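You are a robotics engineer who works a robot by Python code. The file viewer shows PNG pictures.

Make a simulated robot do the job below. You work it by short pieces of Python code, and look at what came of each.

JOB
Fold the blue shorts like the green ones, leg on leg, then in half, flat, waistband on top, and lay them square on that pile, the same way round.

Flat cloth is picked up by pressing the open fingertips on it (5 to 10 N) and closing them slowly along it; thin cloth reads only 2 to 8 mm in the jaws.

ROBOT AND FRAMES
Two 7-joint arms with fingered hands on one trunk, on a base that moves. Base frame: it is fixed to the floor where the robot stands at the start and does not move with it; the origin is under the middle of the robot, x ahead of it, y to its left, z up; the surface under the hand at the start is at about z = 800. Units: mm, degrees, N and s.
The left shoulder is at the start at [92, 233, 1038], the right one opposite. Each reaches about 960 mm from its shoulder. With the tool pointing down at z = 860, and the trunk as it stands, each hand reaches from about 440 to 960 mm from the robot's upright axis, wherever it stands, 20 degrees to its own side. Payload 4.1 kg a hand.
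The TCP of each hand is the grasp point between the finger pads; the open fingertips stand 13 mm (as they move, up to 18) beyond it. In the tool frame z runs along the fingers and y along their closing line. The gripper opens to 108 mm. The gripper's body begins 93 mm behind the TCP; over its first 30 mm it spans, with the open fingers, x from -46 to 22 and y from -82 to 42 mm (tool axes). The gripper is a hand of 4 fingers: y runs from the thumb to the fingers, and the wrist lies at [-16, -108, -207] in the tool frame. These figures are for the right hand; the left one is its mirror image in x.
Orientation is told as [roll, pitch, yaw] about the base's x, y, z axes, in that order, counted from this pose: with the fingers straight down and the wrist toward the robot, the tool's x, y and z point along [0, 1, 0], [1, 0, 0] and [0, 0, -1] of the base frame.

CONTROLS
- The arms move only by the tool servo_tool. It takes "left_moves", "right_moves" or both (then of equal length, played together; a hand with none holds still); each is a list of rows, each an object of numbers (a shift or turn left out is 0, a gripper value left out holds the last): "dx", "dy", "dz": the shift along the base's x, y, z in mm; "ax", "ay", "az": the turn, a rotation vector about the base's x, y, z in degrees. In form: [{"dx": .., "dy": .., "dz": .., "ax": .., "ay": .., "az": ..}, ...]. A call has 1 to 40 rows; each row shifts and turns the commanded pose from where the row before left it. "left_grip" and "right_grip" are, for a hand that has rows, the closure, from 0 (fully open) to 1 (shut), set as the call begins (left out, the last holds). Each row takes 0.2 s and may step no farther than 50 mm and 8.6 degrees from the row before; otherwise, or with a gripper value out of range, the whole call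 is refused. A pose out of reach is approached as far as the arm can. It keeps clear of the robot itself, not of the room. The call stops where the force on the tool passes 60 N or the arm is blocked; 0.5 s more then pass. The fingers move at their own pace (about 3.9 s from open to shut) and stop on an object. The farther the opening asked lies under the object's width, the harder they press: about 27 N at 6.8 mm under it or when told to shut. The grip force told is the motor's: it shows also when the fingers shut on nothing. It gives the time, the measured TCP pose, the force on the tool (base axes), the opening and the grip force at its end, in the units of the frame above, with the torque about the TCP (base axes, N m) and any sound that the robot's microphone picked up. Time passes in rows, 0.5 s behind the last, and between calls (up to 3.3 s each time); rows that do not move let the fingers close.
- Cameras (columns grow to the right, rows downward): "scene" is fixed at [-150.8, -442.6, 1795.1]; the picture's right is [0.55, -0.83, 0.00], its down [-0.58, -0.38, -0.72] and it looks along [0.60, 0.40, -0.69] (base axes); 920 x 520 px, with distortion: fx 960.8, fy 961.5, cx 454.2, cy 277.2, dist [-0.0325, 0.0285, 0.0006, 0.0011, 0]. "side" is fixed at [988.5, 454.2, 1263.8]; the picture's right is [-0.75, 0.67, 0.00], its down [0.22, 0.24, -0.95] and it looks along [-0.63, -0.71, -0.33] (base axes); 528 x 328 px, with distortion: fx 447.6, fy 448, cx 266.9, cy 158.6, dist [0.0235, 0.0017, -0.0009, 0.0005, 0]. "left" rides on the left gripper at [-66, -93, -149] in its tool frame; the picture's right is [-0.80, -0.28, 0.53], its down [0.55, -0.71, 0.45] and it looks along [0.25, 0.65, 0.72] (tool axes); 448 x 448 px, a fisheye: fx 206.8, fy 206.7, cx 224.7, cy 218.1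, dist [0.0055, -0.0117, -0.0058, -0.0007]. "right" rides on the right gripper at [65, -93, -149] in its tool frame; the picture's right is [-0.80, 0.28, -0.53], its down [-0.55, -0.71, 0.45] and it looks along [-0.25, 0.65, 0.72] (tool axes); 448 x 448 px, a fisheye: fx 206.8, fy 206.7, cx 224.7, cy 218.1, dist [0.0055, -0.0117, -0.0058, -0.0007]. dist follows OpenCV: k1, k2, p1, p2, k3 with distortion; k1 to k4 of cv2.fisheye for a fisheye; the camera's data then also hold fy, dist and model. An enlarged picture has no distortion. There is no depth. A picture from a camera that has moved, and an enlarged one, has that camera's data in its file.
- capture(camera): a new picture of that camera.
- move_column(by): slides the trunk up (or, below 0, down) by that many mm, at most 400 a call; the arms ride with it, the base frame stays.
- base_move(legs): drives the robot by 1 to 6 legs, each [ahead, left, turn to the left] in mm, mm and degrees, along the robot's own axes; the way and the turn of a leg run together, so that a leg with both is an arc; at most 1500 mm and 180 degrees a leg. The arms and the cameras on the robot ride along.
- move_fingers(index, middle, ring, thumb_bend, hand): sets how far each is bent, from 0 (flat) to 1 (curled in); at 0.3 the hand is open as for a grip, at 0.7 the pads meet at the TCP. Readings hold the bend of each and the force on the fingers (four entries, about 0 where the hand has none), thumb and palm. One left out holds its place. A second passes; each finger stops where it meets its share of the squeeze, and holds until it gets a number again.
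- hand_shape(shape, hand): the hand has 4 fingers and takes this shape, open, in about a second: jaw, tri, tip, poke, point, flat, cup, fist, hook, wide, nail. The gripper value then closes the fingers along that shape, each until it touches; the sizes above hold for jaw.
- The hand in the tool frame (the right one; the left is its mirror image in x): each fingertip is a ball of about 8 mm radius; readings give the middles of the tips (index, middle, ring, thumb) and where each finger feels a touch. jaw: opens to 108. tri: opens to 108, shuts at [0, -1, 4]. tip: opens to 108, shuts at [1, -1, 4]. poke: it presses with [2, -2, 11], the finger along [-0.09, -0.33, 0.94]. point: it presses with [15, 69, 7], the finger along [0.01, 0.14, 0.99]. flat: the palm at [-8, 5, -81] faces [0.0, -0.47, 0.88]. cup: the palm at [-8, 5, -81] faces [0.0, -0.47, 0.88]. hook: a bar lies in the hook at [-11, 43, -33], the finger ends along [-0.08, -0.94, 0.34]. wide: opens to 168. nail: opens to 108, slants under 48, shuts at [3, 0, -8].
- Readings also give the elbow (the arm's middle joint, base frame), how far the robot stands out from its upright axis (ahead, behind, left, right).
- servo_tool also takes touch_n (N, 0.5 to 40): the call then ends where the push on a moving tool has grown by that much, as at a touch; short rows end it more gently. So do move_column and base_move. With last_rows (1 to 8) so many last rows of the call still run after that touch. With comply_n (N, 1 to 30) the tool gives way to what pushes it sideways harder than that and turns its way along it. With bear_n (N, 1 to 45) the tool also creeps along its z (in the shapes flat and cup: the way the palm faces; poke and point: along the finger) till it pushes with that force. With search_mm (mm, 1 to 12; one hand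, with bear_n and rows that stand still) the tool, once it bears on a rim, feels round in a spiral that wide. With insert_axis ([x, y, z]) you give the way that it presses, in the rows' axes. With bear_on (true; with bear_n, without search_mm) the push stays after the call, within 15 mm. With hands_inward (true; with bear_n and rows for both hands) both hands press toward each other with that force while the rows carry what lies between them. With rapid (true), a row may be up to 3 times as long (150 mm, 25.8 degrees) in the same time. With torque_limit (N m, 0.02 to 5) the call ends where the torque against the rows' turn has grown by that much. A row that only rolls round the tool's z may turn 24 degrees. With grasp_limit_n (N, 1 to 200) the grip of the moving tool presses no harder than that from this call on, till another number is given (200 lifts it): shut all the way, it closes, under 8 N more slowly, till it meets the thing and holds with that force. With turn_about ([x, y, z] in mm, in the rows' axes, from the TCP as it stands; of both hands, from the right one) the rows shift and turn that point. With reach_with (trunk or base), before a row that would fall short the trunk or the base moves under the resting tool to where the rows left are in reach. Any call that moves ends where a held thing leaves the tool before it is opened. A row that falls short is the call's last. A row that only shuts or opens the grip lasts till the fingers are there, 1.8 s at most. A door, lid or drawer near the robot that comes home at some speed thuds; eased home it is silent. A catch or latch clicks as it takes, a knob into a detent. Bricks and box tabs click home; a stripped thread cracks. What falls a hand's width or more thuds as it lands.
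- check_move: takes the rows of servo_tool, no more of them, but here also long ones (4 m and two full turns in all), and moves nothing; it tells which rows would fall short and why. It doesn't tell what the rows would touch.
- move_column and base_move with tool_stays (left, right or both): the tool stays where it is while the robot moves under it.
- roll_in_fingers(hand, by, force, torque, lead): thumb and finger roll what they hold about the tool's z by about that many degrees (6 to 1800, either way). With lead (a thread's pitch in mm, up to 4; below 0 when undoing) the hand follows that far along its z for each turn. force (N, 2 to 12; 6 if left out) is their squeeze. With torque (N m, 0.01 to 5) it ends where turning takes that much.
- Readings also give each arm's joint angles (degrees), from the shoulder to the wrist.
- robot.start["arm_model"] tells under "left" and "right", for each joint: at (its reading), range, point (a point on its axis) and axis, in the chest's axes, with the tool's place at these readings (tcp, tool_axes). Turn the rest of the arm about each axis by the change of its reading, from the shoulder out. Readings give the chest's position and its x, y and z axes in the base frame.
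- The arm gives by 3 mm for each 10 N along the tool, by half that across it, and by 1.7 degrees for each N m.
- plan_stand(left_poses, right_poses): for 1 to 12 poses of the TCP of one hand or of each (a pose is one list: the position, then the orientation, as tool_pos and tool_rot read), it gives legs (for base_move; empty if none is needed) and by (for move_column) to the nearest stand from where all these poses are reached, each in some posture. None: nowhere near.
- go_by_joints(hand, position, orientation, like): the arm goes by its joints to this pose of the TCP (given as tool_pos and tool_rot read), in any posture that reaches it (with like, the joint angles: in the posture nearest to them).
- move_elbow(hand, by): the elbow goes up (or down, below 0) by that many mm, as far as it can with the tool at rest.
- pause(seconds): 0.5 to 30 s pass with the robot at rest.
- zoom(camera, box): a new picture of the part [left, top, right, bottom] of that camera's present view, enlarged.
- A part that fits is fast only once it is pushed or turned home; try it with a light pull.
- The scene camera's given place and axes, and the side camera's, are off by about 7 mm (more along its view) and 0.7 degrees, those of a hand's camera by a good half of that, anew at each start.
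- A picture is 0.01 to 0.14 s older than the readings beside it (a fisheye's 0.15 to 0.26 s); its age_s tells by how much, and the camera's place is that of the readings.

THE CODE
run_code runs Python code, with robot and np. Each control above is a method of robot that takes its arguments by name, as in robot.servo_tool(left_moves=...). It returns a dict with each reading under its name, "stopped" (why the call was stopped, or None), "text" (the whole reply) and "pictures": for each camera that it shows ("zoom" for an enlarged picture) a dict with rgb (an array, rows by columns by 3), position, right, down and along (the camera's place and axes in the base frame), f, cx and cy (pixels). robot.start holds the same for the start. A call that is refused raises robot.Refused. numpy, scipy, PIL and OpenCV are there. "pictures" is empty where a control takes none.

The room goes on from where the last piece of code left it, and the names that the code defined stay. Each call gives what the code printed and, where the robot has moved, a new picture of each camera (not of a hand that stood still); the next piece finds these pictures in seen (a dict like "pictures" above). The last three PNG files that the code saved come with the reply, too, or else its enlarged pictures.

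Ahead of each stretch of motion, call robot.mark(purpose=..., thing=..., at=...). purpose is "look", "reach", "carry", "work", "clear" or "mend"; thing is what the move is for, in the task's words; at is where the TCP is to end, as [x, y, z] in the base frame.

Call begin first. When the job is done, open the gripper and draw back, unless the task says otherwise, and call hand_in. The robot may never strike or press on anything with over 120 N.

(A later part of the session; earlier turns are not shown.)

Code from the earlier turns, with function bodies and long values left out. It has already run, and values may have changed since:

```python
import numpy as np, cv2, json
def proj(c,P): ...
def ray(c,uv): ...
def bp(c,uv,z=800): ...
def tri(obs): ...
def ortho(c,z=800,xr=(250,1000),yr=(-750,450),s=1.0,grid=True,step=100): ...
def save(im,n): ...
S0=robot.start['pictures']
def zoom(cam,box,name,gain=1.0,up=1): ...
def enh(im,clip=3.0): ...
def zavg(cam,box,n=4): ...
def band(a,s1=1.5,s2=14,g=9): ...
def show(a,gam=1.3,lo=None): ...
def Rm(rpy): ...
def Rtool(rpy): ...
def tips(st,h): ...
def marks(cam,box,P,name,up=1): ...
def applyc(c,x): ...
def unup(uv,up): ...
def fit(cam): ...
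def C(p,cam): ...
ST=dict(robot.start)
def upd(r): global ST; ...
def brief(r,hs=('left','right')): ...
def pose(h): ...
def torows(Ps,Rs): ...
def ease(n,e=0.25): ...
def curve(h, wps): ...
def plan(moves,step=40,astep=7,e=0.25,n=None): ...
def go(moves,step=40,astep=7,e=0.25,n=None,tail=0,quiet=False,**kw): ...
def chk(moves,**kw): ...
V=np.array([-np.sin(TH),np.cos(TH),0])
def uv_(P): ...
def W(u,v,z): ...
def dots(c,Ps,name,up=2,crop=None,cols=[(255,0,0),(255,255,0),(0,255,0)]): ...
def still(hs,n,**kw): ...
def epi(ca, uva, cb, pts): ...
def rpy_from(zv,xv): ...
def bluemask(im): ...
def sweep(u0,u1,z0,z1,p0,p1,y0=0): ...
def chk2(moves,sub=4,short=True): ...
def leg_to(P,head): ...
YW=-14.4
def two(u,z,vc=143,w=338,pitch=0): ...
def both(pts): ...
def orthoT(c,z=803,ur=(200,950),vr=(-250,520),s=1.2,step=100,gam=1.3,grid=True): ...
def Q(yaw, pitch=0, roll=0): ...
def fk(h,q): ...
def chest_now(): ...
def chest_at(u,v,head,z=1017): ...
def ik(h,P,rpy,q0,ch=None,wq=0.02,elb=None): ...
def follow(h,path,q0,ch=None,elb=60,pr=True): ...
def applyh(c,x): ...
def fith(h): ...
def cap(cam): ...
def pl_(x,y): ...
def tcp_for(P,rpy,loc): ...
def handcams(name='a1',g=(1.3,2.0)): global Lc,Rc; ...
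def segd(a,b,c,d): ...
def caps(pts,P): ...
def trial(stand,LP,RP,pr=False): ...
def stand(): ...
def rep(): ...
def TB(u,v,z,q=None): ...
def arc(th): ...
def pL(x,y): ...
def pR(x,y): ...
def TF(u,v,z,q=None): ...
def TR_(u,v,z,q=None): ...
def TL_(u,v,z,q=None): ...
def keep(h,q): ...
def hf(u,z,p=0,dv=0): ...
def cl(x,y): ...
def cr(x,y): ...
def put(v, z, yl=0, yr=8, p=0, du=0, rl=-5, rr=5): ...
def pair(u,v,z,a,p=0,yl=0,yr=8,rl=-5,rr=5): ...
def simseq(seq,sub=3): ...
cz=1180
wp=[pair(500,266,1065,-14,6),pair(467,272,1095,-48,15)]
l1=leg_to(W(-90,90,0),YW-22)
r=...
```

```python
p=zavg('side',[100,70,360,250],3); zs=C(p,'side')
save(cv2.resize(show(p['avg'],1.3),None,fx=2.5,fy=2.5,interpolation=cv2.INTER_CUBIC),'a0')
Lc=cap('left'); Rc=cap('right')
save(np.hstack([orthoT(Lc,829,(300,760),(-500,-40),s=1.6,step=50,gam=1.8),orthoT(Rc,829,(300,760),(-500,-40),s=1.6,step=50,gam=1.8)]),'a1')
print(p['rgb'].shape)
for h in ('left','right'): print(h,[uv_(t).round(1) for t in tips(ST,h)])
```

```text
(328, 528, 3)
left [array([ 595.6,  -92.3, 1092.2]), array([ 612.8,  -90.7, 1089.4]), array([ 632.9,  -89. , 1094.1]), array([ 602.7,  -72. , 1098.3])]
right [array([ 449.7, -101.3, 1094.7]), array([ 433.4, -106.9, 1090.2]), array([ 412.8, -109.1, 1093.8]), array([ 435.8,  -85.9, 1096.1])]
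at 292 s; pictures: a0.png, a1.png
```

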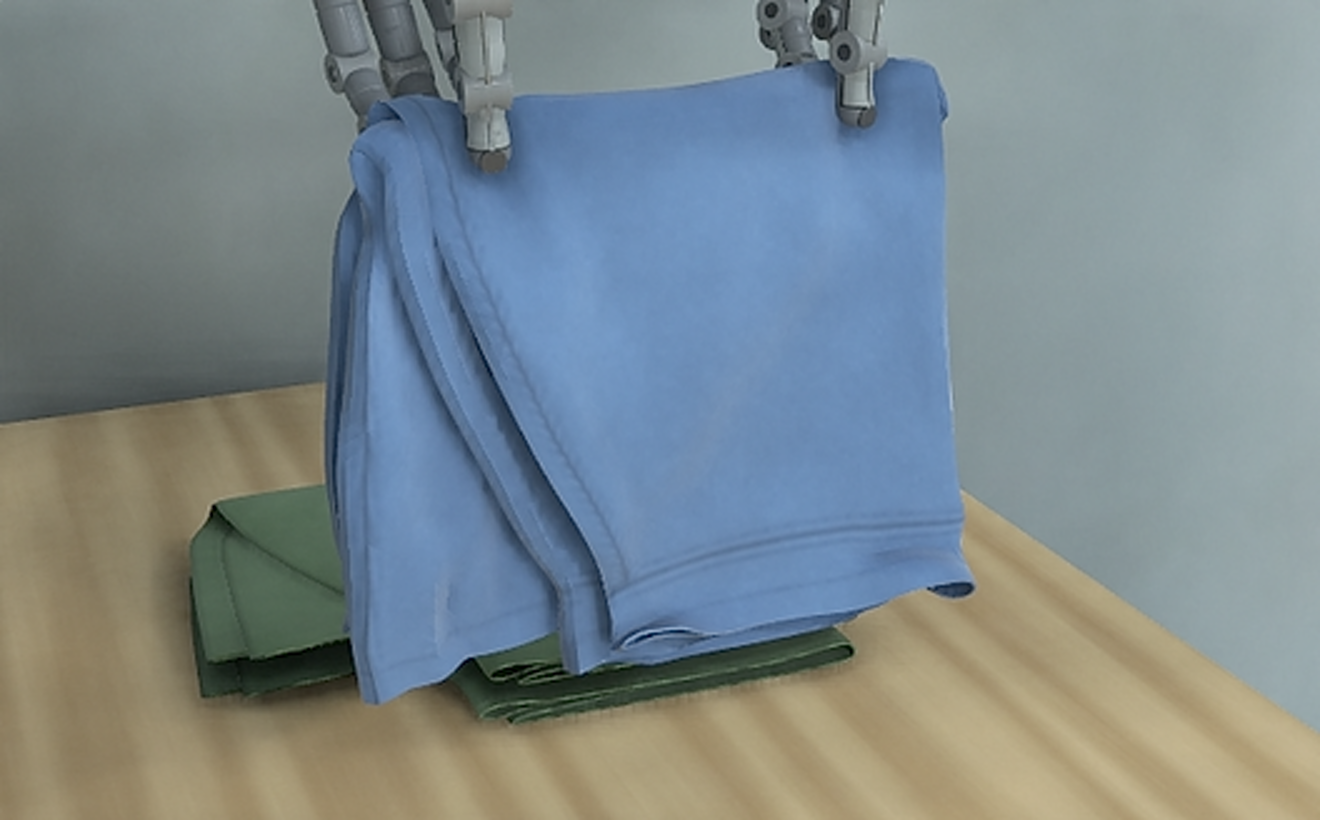

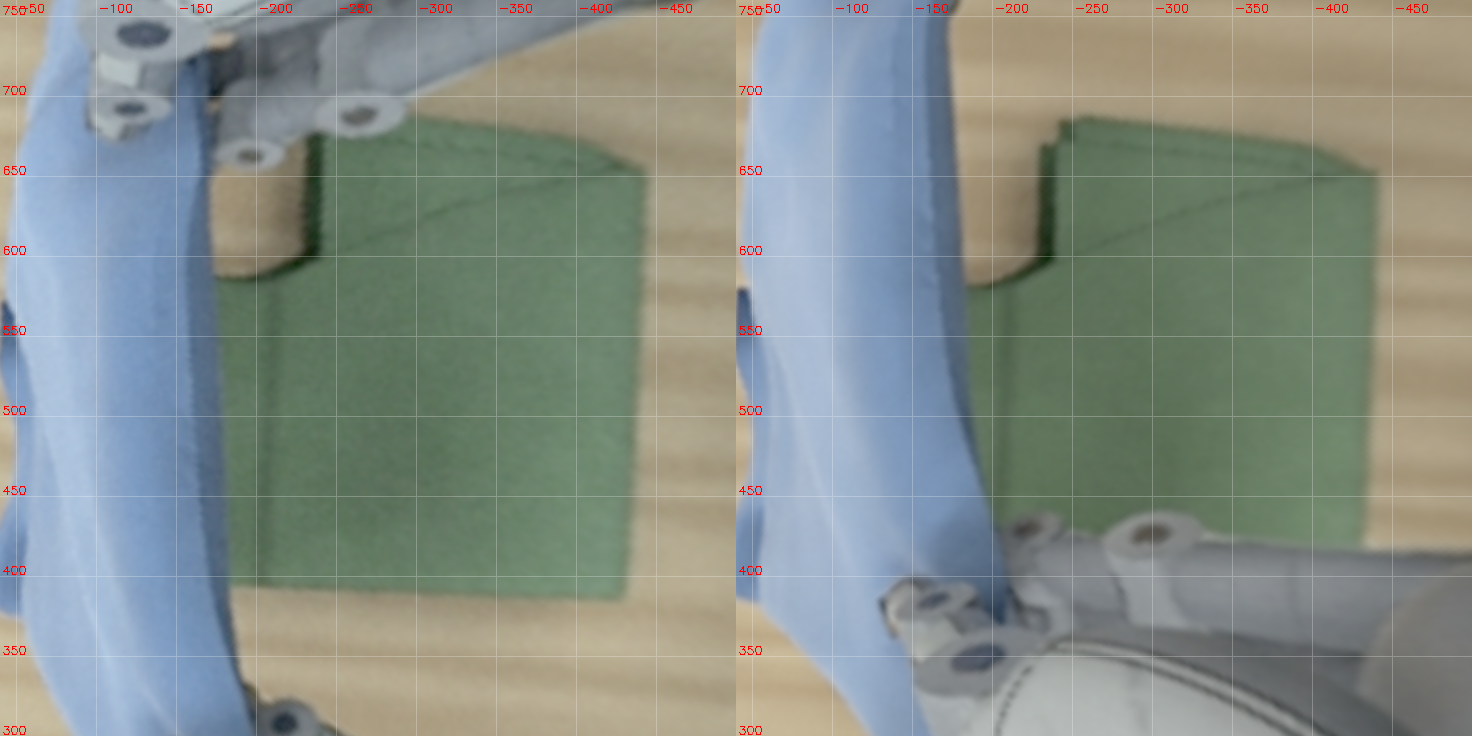

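```python
for h in ('left','right'): print(h,'thumb px',proj(zs,tips(ST,h)[3])*2.5)
def onv(c,px,v):
    d=ray(c,px); t=(v-c['position']@V)/(d@V); return uv_(c['position']+t*d)
for n,px,v in (('Lthumb',(488,152),-72),('Rthumb',(858,108),-86),('apex R end',(930,62),-100),('apex L end',(385,100),-85),('waist ctr',(972,590),-60),('waist ctr seam',(962,520),-90),('waist top side',(612,645),-65),('waist under side',(572,672),-75),('hem outer',(372,704),-90),('waist mid',(780,622),-70)):
    print(n,onv(zs,np.array(px)/2.5,v))
# pile corners from hand cams
def o2uv(x,y,x0=0): return (760-y/1.6,-40-(x-x0)/1.6)
print('L',[np.round(o2uv(*p)) for p in ((625,599),(646,172),(235,586),(322,255))],'R',[np.round(o2uv(*p,736)) for p in ((1378,172),(1364,545),(1075,118),(1055,255))])
# table edges in the hand cams, for the drift
save(np.hstack([orthoT(Lc,802,(150,1000),(-800,500),s=0.6,step=100,gam=1.5),orthoT(Rc,802,(150,1000),(-800,500),s=0.6,step=100,gam=1.5)]),'a1')
s0=C(S0['side'],'side') if 'side' in S0 else None
save(orthoT(s0,829,(300,760),(-500,-40),s=1.6,step=50,gam=1.8),'a2')
```

```text
left thumb px [489.68567923 149.73486196]
right thumb px [854.85508644 111.94353033]
Lthumb [ 603.5  -72.  1097.5]
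Rthumb [ 434.2  -86.  1097.7]
apex R end [ 390.9 -100.  1111.9]
apex L end [ 638.8  -85.  1118.4]
waist ctr [386.  -60.  873.1]
waist ctr seam [374.1 -90.  894.8]
waist top side [562.2 -65.  881.6]
waist under side [577.  -75.  867.7]
hem outer [660.2 -90.  865.1]
waist mid [480.1 -70.  872.7]
L [array([ 386., -431.]), array([ 652., -444.]), array([ 394., -187.]), array([ 601., -241.])] R [array([ 652., -441.]), array([ 419., -432.]), array([ 686., -252.]), array([ 601., -239.])]
at 292 s; pictures: a1.png, a2.png
```

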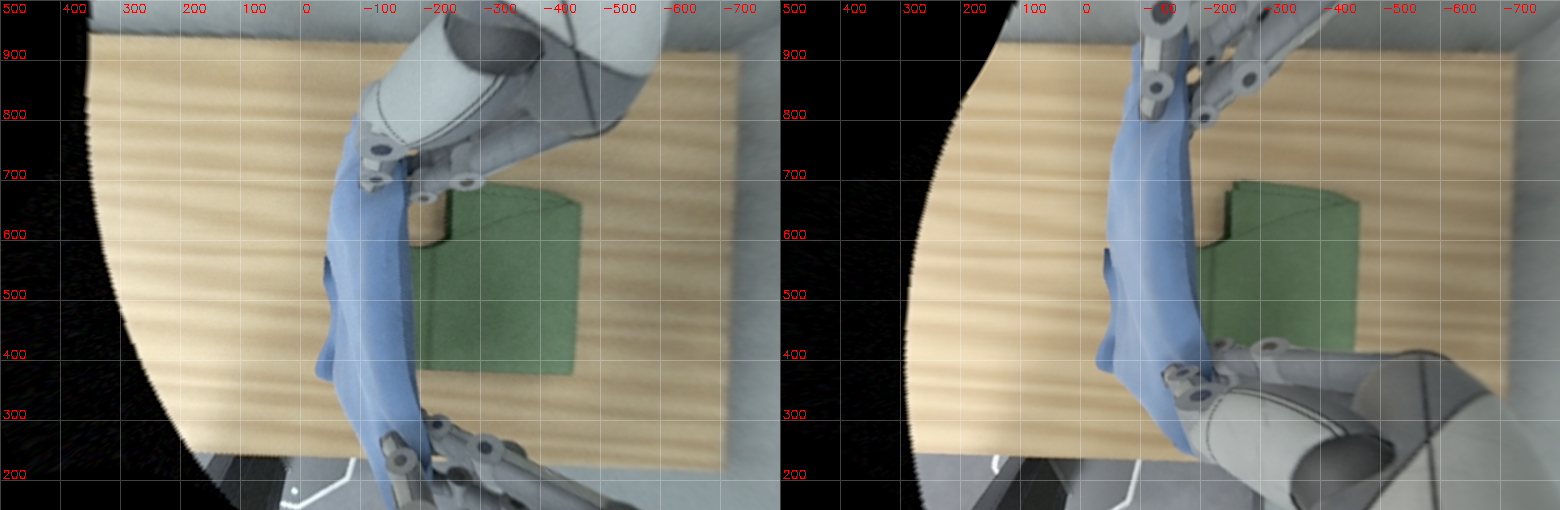

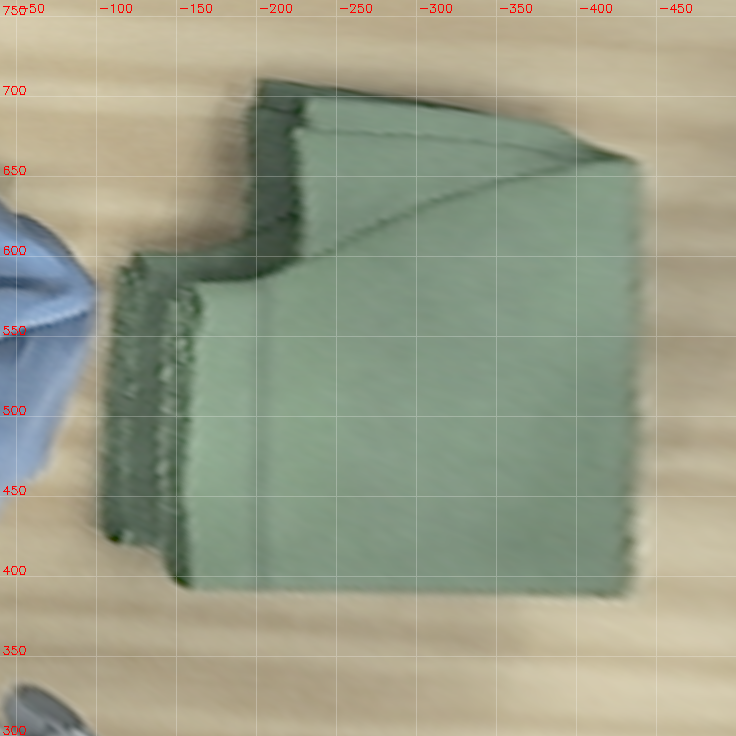

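```python
p2=zavg('scene',[480,230,760,520],2); zc=C(p2,'scene')
im=show(p2['avg'],1.7).copy()
for px,col in (((372,704),(255,0,0)),((572,672),(0,255,0)),((972,590),(255,255,0))):
    d=ray(zs,np.array(px)/2.5)
    for v in range(-150,-39,10):
        t=(v-zs['position']@V)/(d@V); P=zs['position']+t*d; q=proj(zc,P)
        cv2.circle(im,(int(q[0]),int(q[1])),2,col,-1)
        if v%30==0: cv2.putText(im,'%d z%d u%d'%(v,P[2],uv_(P)[0]),(int(q[0])+4,int(q[1])),0,0.35,col,1)
save(cv2.resize(im,None,fx=1.6,fy=1.6),'a0')
```

```text
at 292 s; pictures: a0.png
```

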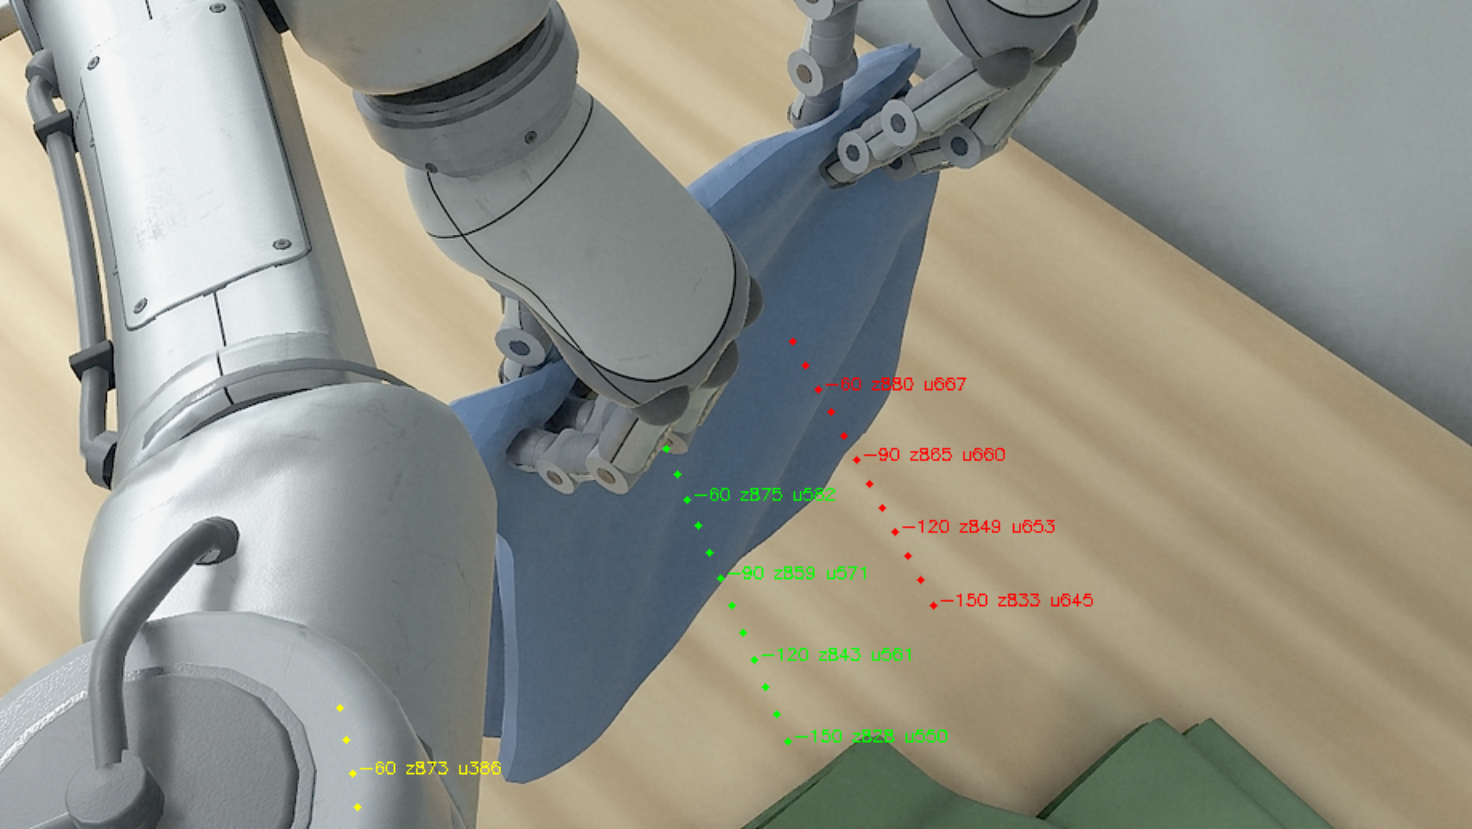

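```python
wp=[pair(522,-162,1062,-90,15),pair(521,-272,966,-92,15),pair(520,-385,876,-92,15)]
robot.mark(purpose='carry',thing='folded blue shorts',at=[float(x) for x in pair(520,-420,853,-92,15)[1][0]])
if chk2(both(wp)):
    r=go(both(wp),step=20,astep=5,tail=1)
rep(); print(ST['left_joint angles'],ST['right_joint angles'])
p=zavg('side',[100,120,320,257],3); zs=C(p,'side')
save(cv2.resize(show(p['avg'],1.3),None,fx=2.5,fy=2.5,interpolation=cv2.INTER_CUBIC),'a0')
Lc=cap('left'); Rc=cap('right')
save(np.hstack([orthoT(Lc,840,(300,760),(-500,-40),s=1.6,step=50,gam=1.5),orthoT(Rc,840,(300,760),(-500,-40),s=1.6,step=50,gam=1.5)]),'a1')
save(orthoT(zs,840,(300,760),(-500,-40),s=1.6,step=50,gam=1.5),'a2')
```

```text
every row is in reach
t 296.6 stopped: None
  left [487.6, -525.7, 875.7] [-5.1, 14.8, -107.5] F [-2.3, -0.2, -0.5] w 0.0 gf 27.4 ff [0.1, 0.0, 0.0, 0.0, 0.0, 0.0]
  right [327.9, -478.6, 876.6] [7.0, 14.0, -96.7] F [3.2, 0.9, -0.1] w 0.0 gf 27.3 ff [0.0, 0.1, 0.0, 0.0, 0.0, 0.0]
stand [np.float64(-30.3), np.float64(102.6), -60.0, 1182.2] L [ 603.  -387.9  875.7] R [ 436.6 -382.   876.6] elbows [ 557.6  -32.4 1252. ] [  60.5 -392.3 1200. ]
[88.8, 55.7, -105.9, 77.8, 113.3, -40.9, -1.2] [92.7, 12.6, -95.2, 82.8, 68.9, -71.9, 121.4]
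at 297 s; pictures: scene, right, left, side, a0.png, a1.png, a2.png
```

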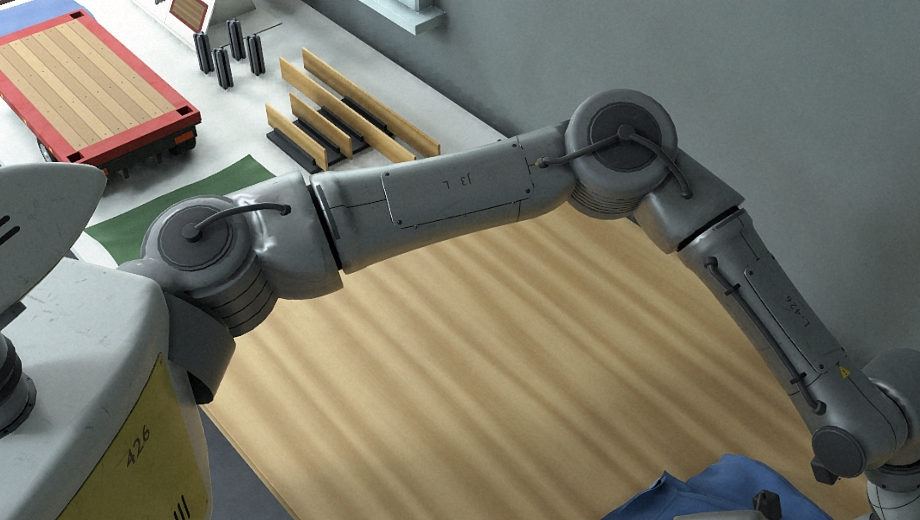

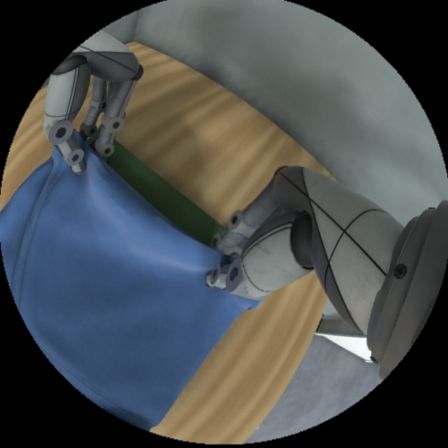

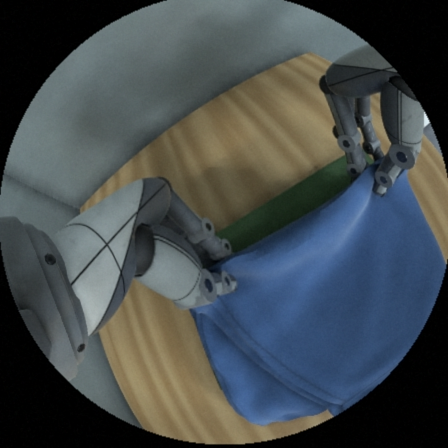

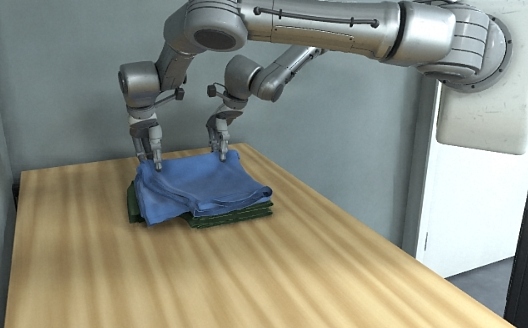

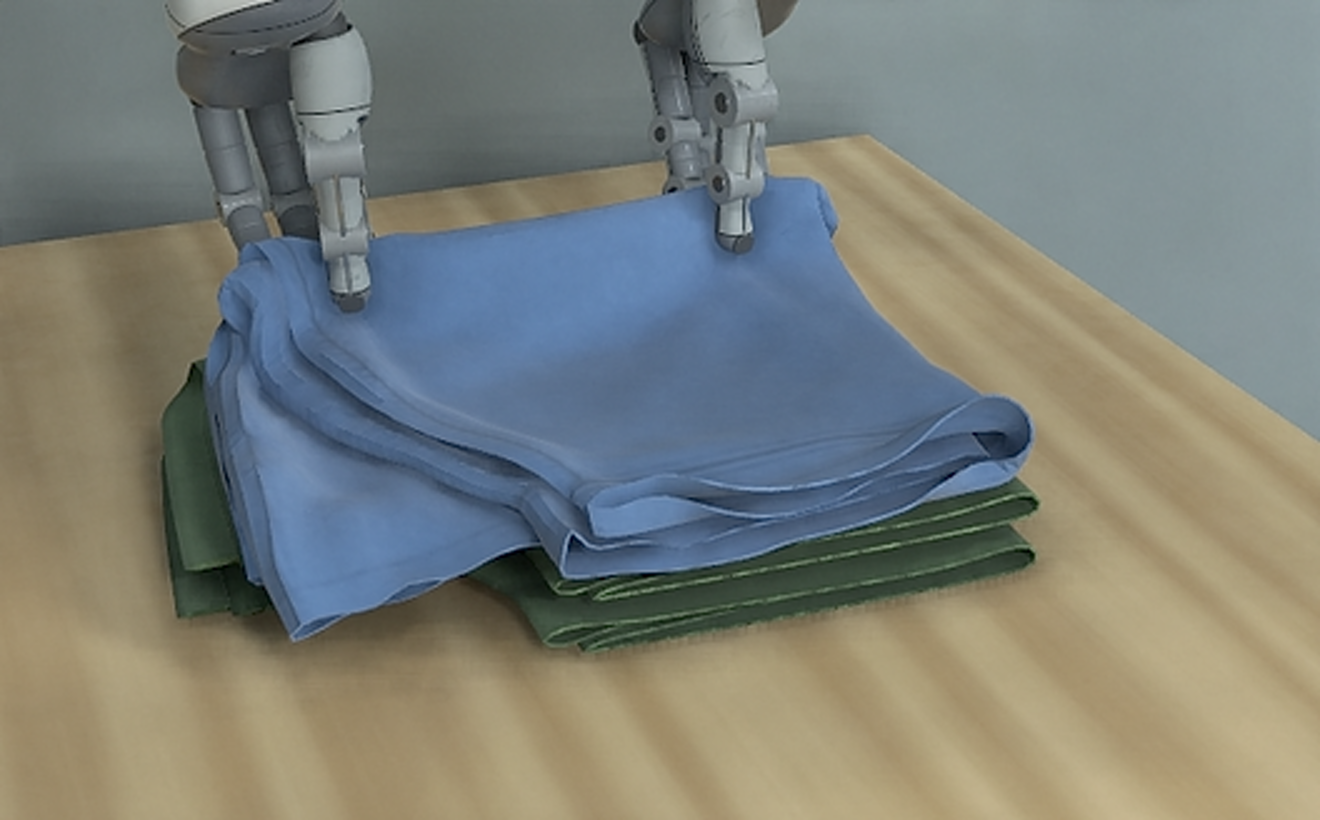

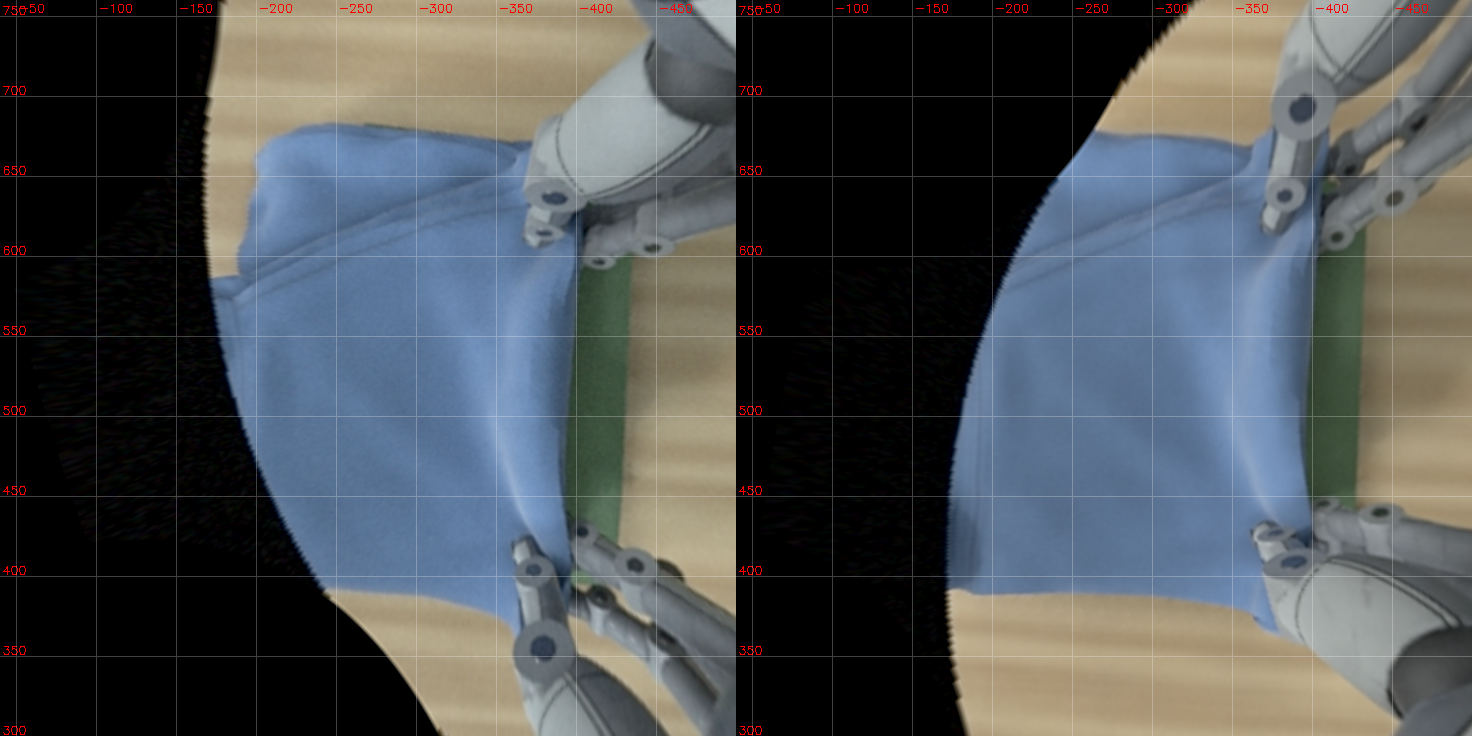

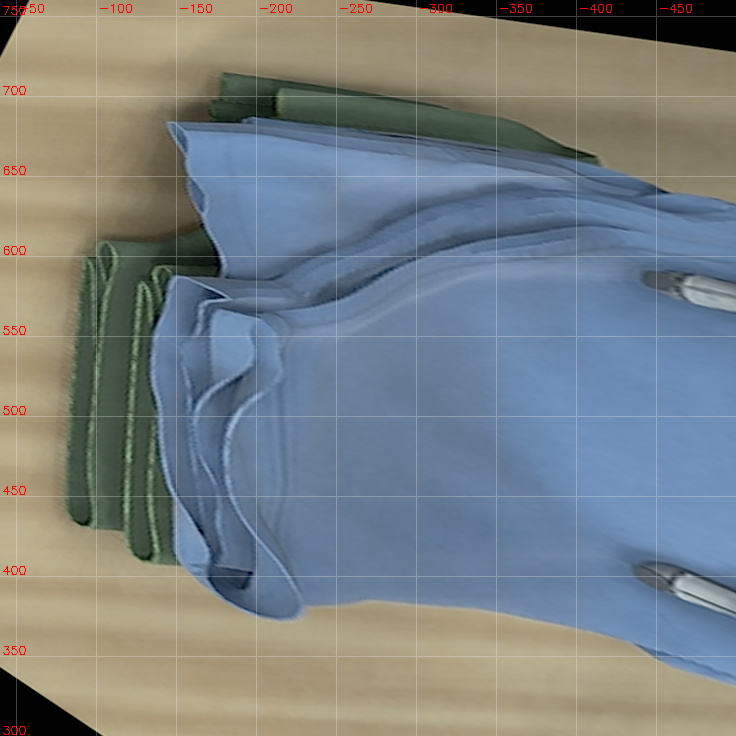

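```python
wp=[pair(520.5,-405,862,-92,16),pair(520.5,-420,853,-92,18)]
robot.mark(purpose='carry',thing='folded blue shorts',at=[float(x) for x in wp[-1][1][0]])
if chk2(both(wp)):
    r=go(both(wp),step=9,astep=3,tail=1)
rep(); print(ST['left_joint angles'],ST['right_joint angles'])
for h in ('left','right'): print(h,[uv_(t).round(1) for t in tips(ST,h)])
def look(z=840):
    global zs,Lc,Rc
    p=zavg('side',[100,120,320,257],3); zs=C(p,'side')
    save(cv2.resize(show(p['avg'],1.3),None,fx=2.5,fy=2.5,interpolation=cv2.INTER_CUBIC),'a0')
    Lc=cap('left'); Rc=cap('right')
    save(np.hstack([orthoT(Lc,z,(300,760),(-520,-60),s=1.6,step=50,gam=1.5),orthoT(Rc,z,(300,760),(-520,-60),s=1.6,step=50,gam=1.5)]),'a1')
look()
```

```text
every row is in reach
t 298.5 stopped: None
  left [479.1, -559.8, 853.7] [-5.2, 17.9, -108.2] F [-0.2, 1.2, -0.8] w 0.0 gf 27.0 ff [0.0, 0.0, 0.0, 0.1, 0.0, 0.0]
  right [320.8, -511.9, 854.4] [7.9, 17.4, -96.5] F [4.6, 1.9, 3.8] w 0.0 gf 27.4 ff [0.0, 0.0, 0.1, 0.0, 0.1, 0.0]
stand [np.float64(-30.3), np.float64(102.6), -60.0, 1182.3] L [ 603.3 -423.1  853.7] R [ 438.  -416.   854.4] elbows [ 532.9  -81.  1214. ] [  54.4 -396.9 1178.1]
[85.1, 46.3, -101.4, 62.6, 115.8, -48.3, -7.3] [89.3, 12.6, -94.4, 75.4, 71.0, -67.8, 113.8]
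left [array([ 594.1, -425.1,  848.6]), array([ 611.3, -425.4,  845.9]), array([ 631.3, -425.5,  850.8]), array([ 603.5, -406.2,  855.9])]
right [array([ 448.7, -415.3,  851.5]), array([ 431.8, -418.9,  846.7]), array([ 411.1, -419.2,  850.2]), array([ 436.4, -398.7,  853.9])]
at 299 s; pictures: scene, right, left, side, a0.png, a1.png
```

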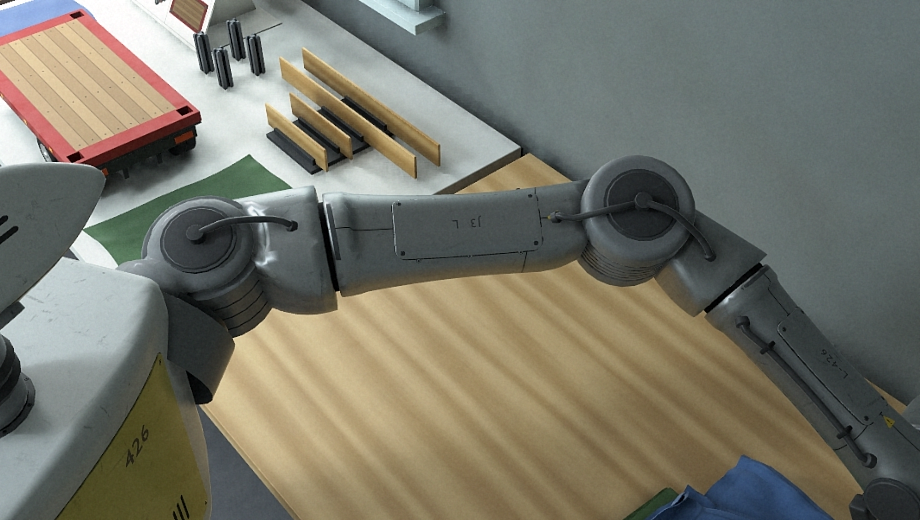

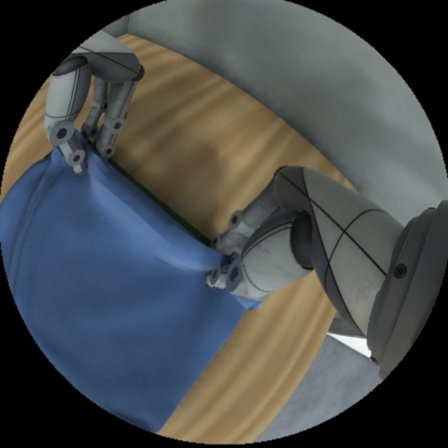

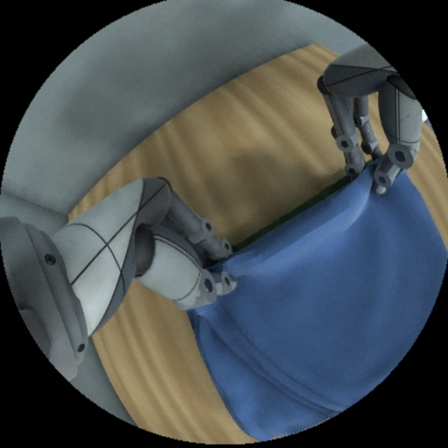

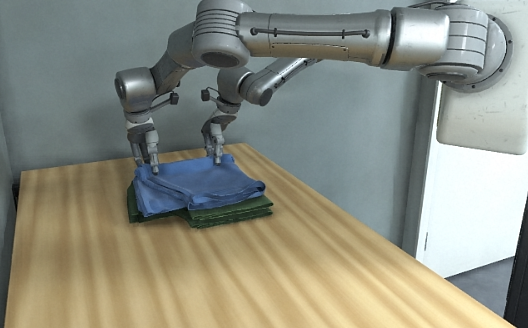

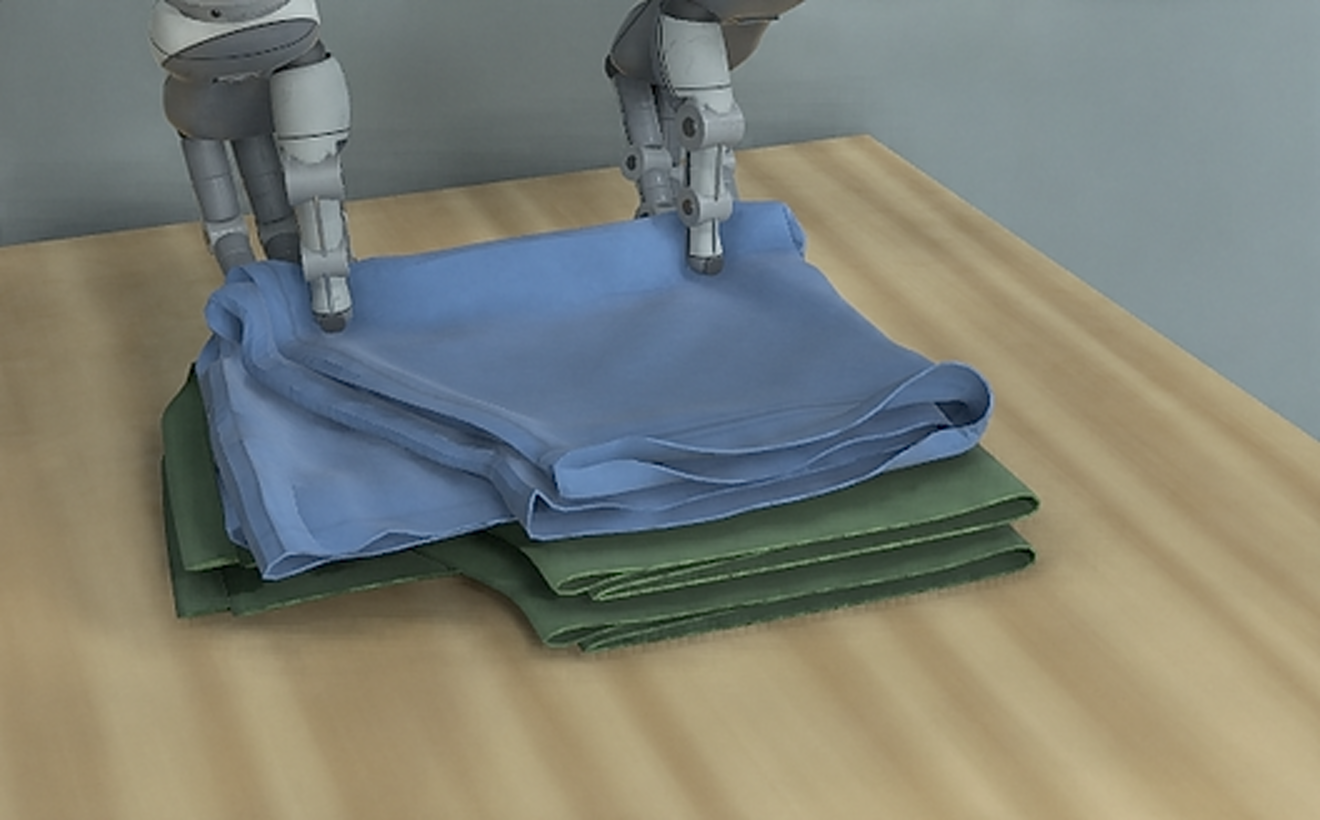

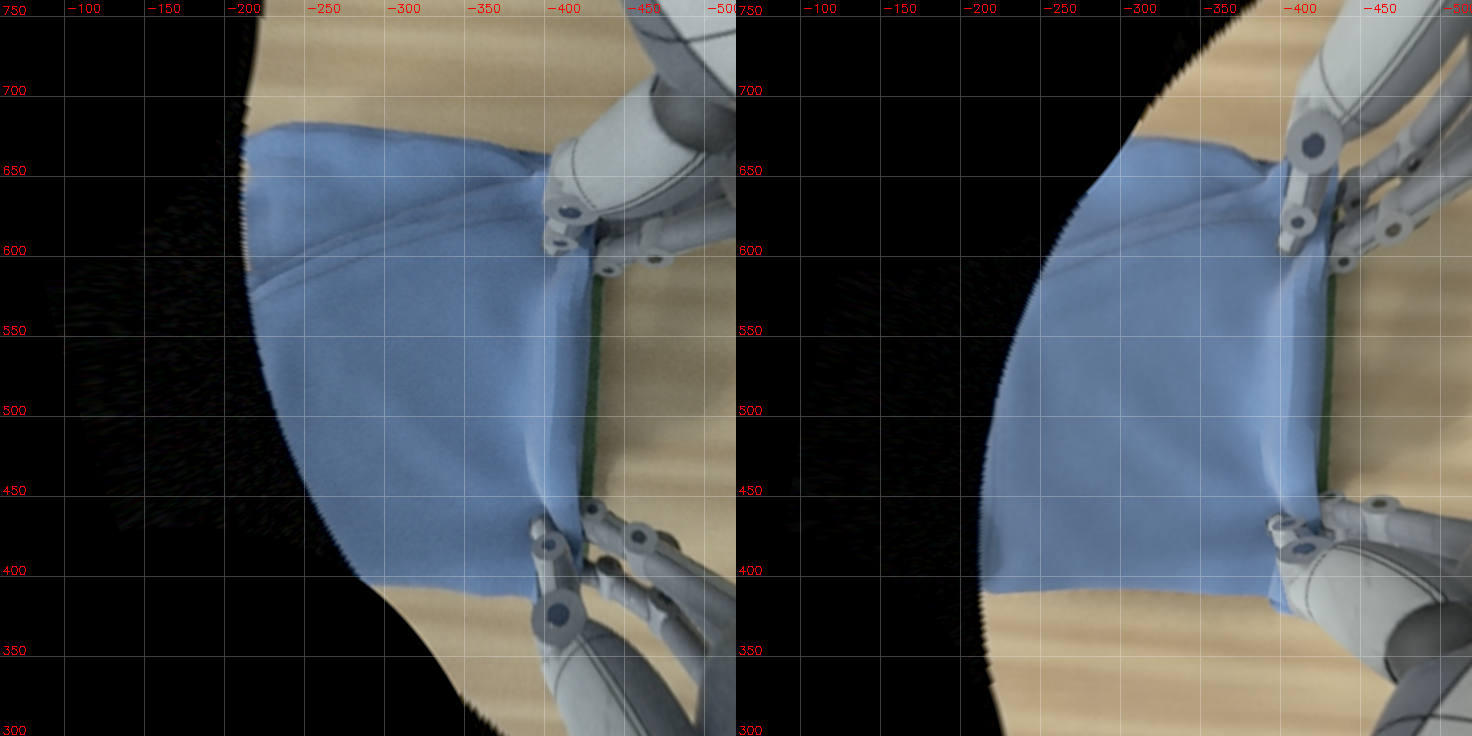

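```python
p=zavg('side',[178,170,278,232],4); z2=C(p,'side')
save(cv2.resize(show(p['avg'],1.3),None,fx=2.6,fy=2.6,interpolation=cv2.INTER_CUBIC),'a0')
for px in ((890,400),(810,500),(730,570),(660,660),(600,745),(520,782)):
    print(px,[onv(zc,np.array(px)/1.6,v).round() for v in (-85,-100,-115)])
save(np.hstack([orthoT(zs,832,(340,740),(-460,-100),s=2,step=50,gam=1.5),orthoT(zs,850,(340,740),(-460,-100),s=2,step=50,gam=1.5)]),'a1')
```

```text
(890, 400) [array([686., -85., 881.]), array([ 658., -100.,  916.]), array([ 630., -115.,  952.])]
(810, 500) [array([638., -85., 852.]), array([ 612., -100.,  889.]), array([ 586., -115.,  926.])]
(730, 570) [array([585., -85., 849.]), array([ 561., -100.,  886.]), array([ 537., -115.,  923.])]
(660, 660) [array([545., -85., 822.]), array([ 522., -100.,  860.]), array([ 500., -115.,  898.])]
(600, 745) [array([511., -85., 792.]), array([ 490., -100.,  831.]), array([ 469., -115.,  870.])]
(520, 782) [array([459., -85., 818.]), array([ 440., -100.,  856.]), array([ 421., -115.,  895.])]
at 299 s; pictures: a0.png, a1.png
```

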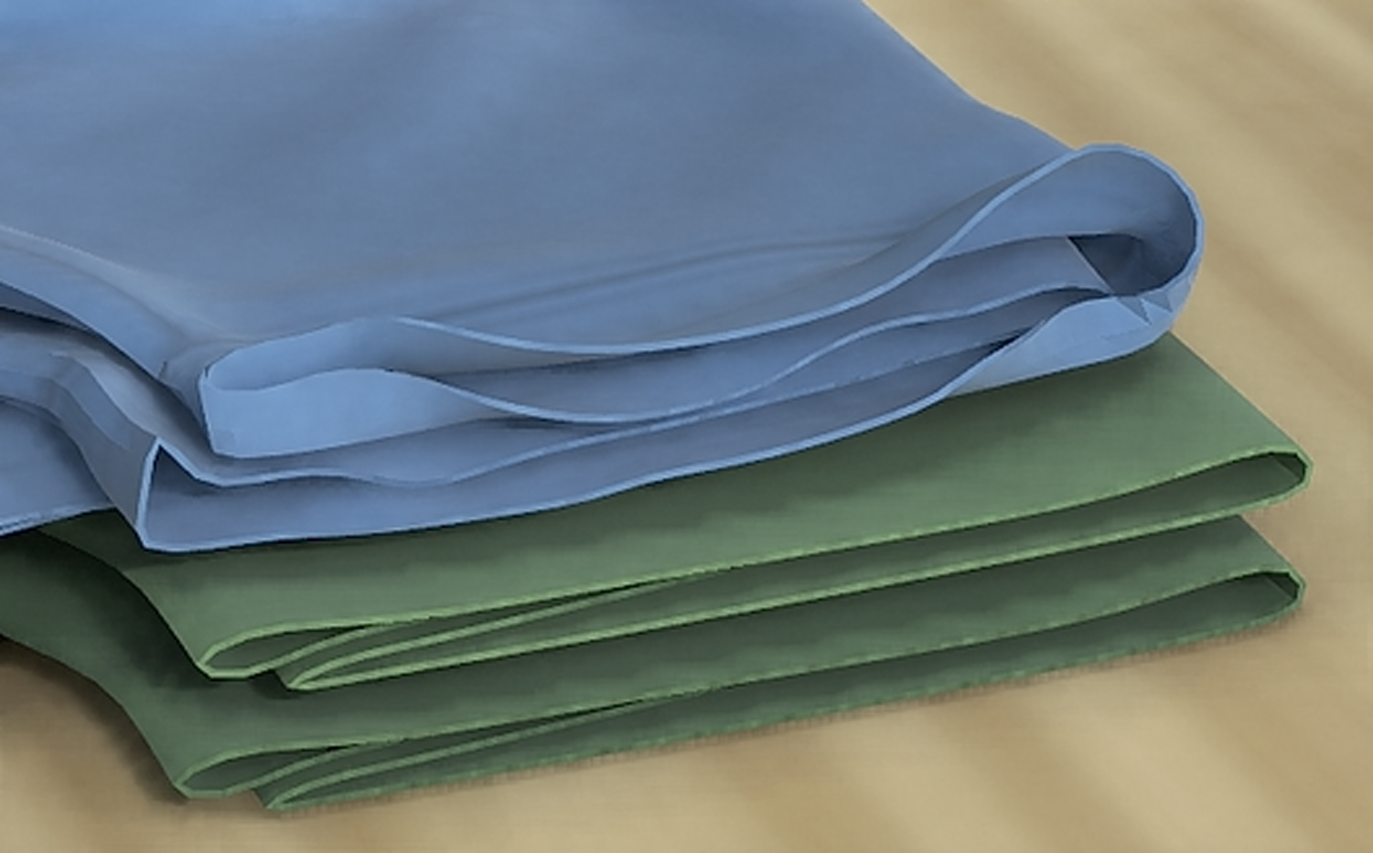

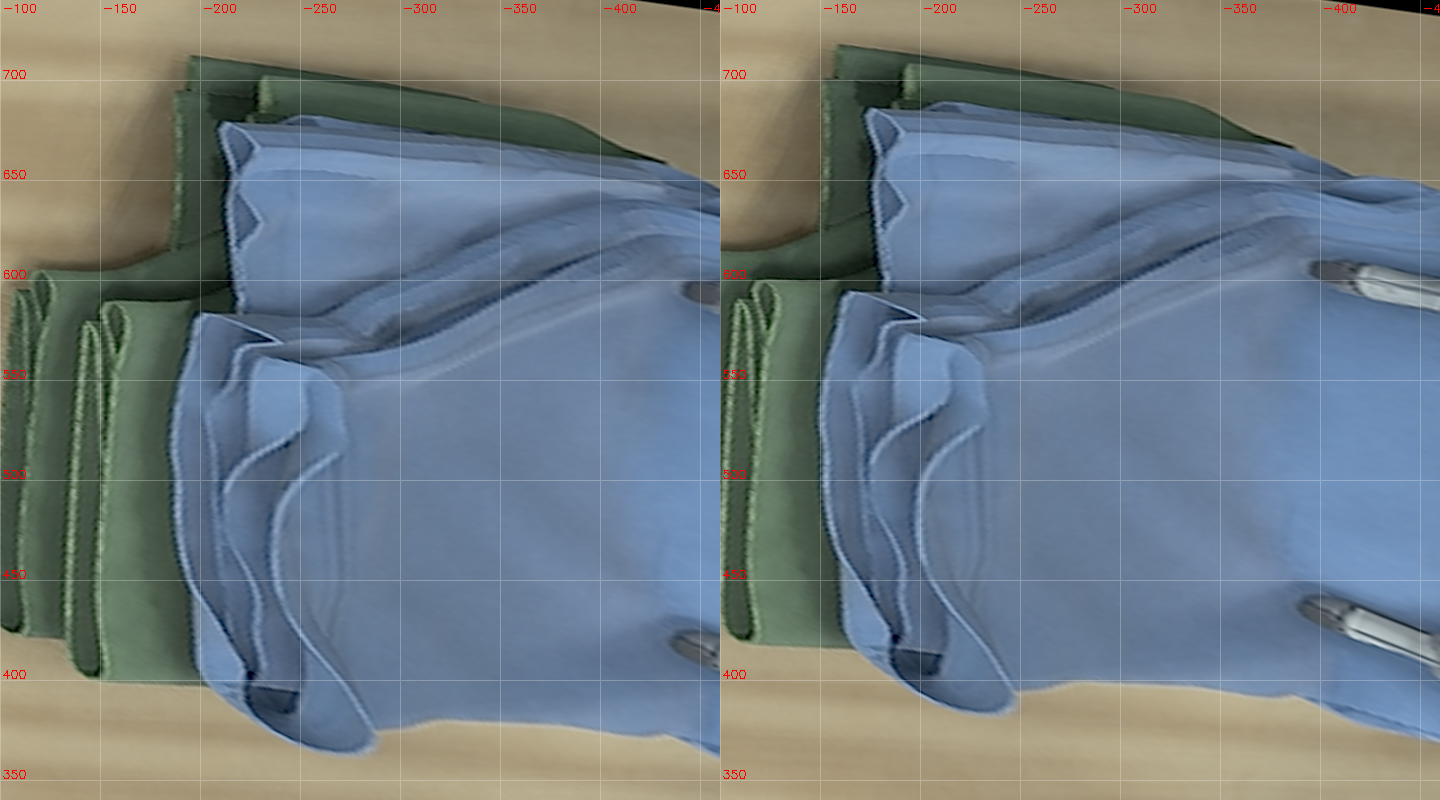

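```python
wp=[pair(520.5,-439,852,-92,17)]
robot.mark(purpose='carry',thing='folded blue shorts',at=[float(x) for x in wp[-1][1][0]])
if chk2(both(wp+[pair(520.5,-449,852,-92,17),pair(520.5,-449,895,-92,15)])):
    r=go(both(wp),step=7,astep=3,quiet=True)
    robot.mark(purpose='clear',thing='folded blue shorts',at=[float(x) for x in pair(520.5,-447,895,-92,15)[1][0]])
    r=go(both([pair(520.5,-448,853,-92,17)]),n=8,left_grip=0.58,right_grip=0.58)
    r=go(both([pair(520.5,-449,875,-92,16),pair(520.5,-440,900,-92,15)]),step=14,tail=1)
rep(); print(ST['left_joint angles'],ST['right_joint angles'])
look()
```

```text
every row is in reach
t 304.1 stopped: None
  left [472.2, -587.6, 852.4] [-5.7, 16.9, -107.8] F [0.5, 1.6, 0.1] w 46.2 gf 0.1 ff [0.0, 0.0, 0.0, 0.1, 0.1, 0.0]
  right [312.8, -541.7, 850.2] [7.6, 15.7, -96.8] F [1.3, 0.8, 1.9] w 45.9 gf 0.0 ff [0.0, 0.0, 0.0, 0.0, 0.1, 0.1]
t 305.7 stopped: None
  left [474.0, -579.5, 900.5] [-5.2, 14.7, -108.0] F [-1.1, 0.3, 0.2] w 46.2 gf 0.1 ff [0.0, 0.0, 0.0, 0.1, 0.0, 0.0]
  right [315.1, -532.4, 898.8] [7.2, 14.0, -97.0] F [2.3, 1.0, -0.6] w 45.6 gf 0.0 ff [0.0, 0.0, 0.0, 0.0, 0.1, 0.0]
stand [np.float64(-30.3), np.float64(102.6), -60.0, 1182.9] L [ 603.2 -443.4  900.5] R [ 437.6 -437.3  898.8] elbows [ 532.4  -79.1 1237. ] [  50.3 -401.1 1206. ]
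[88.3, 47.6, -99.9, 63.0, 116.8, -49.0, -7.2] [92.7, 14.6, -93.2, 76.7, 71.3, -70.9, 113.0]
at 306 s; pictures: scene, right, left, side, a0.png, a1.png
```

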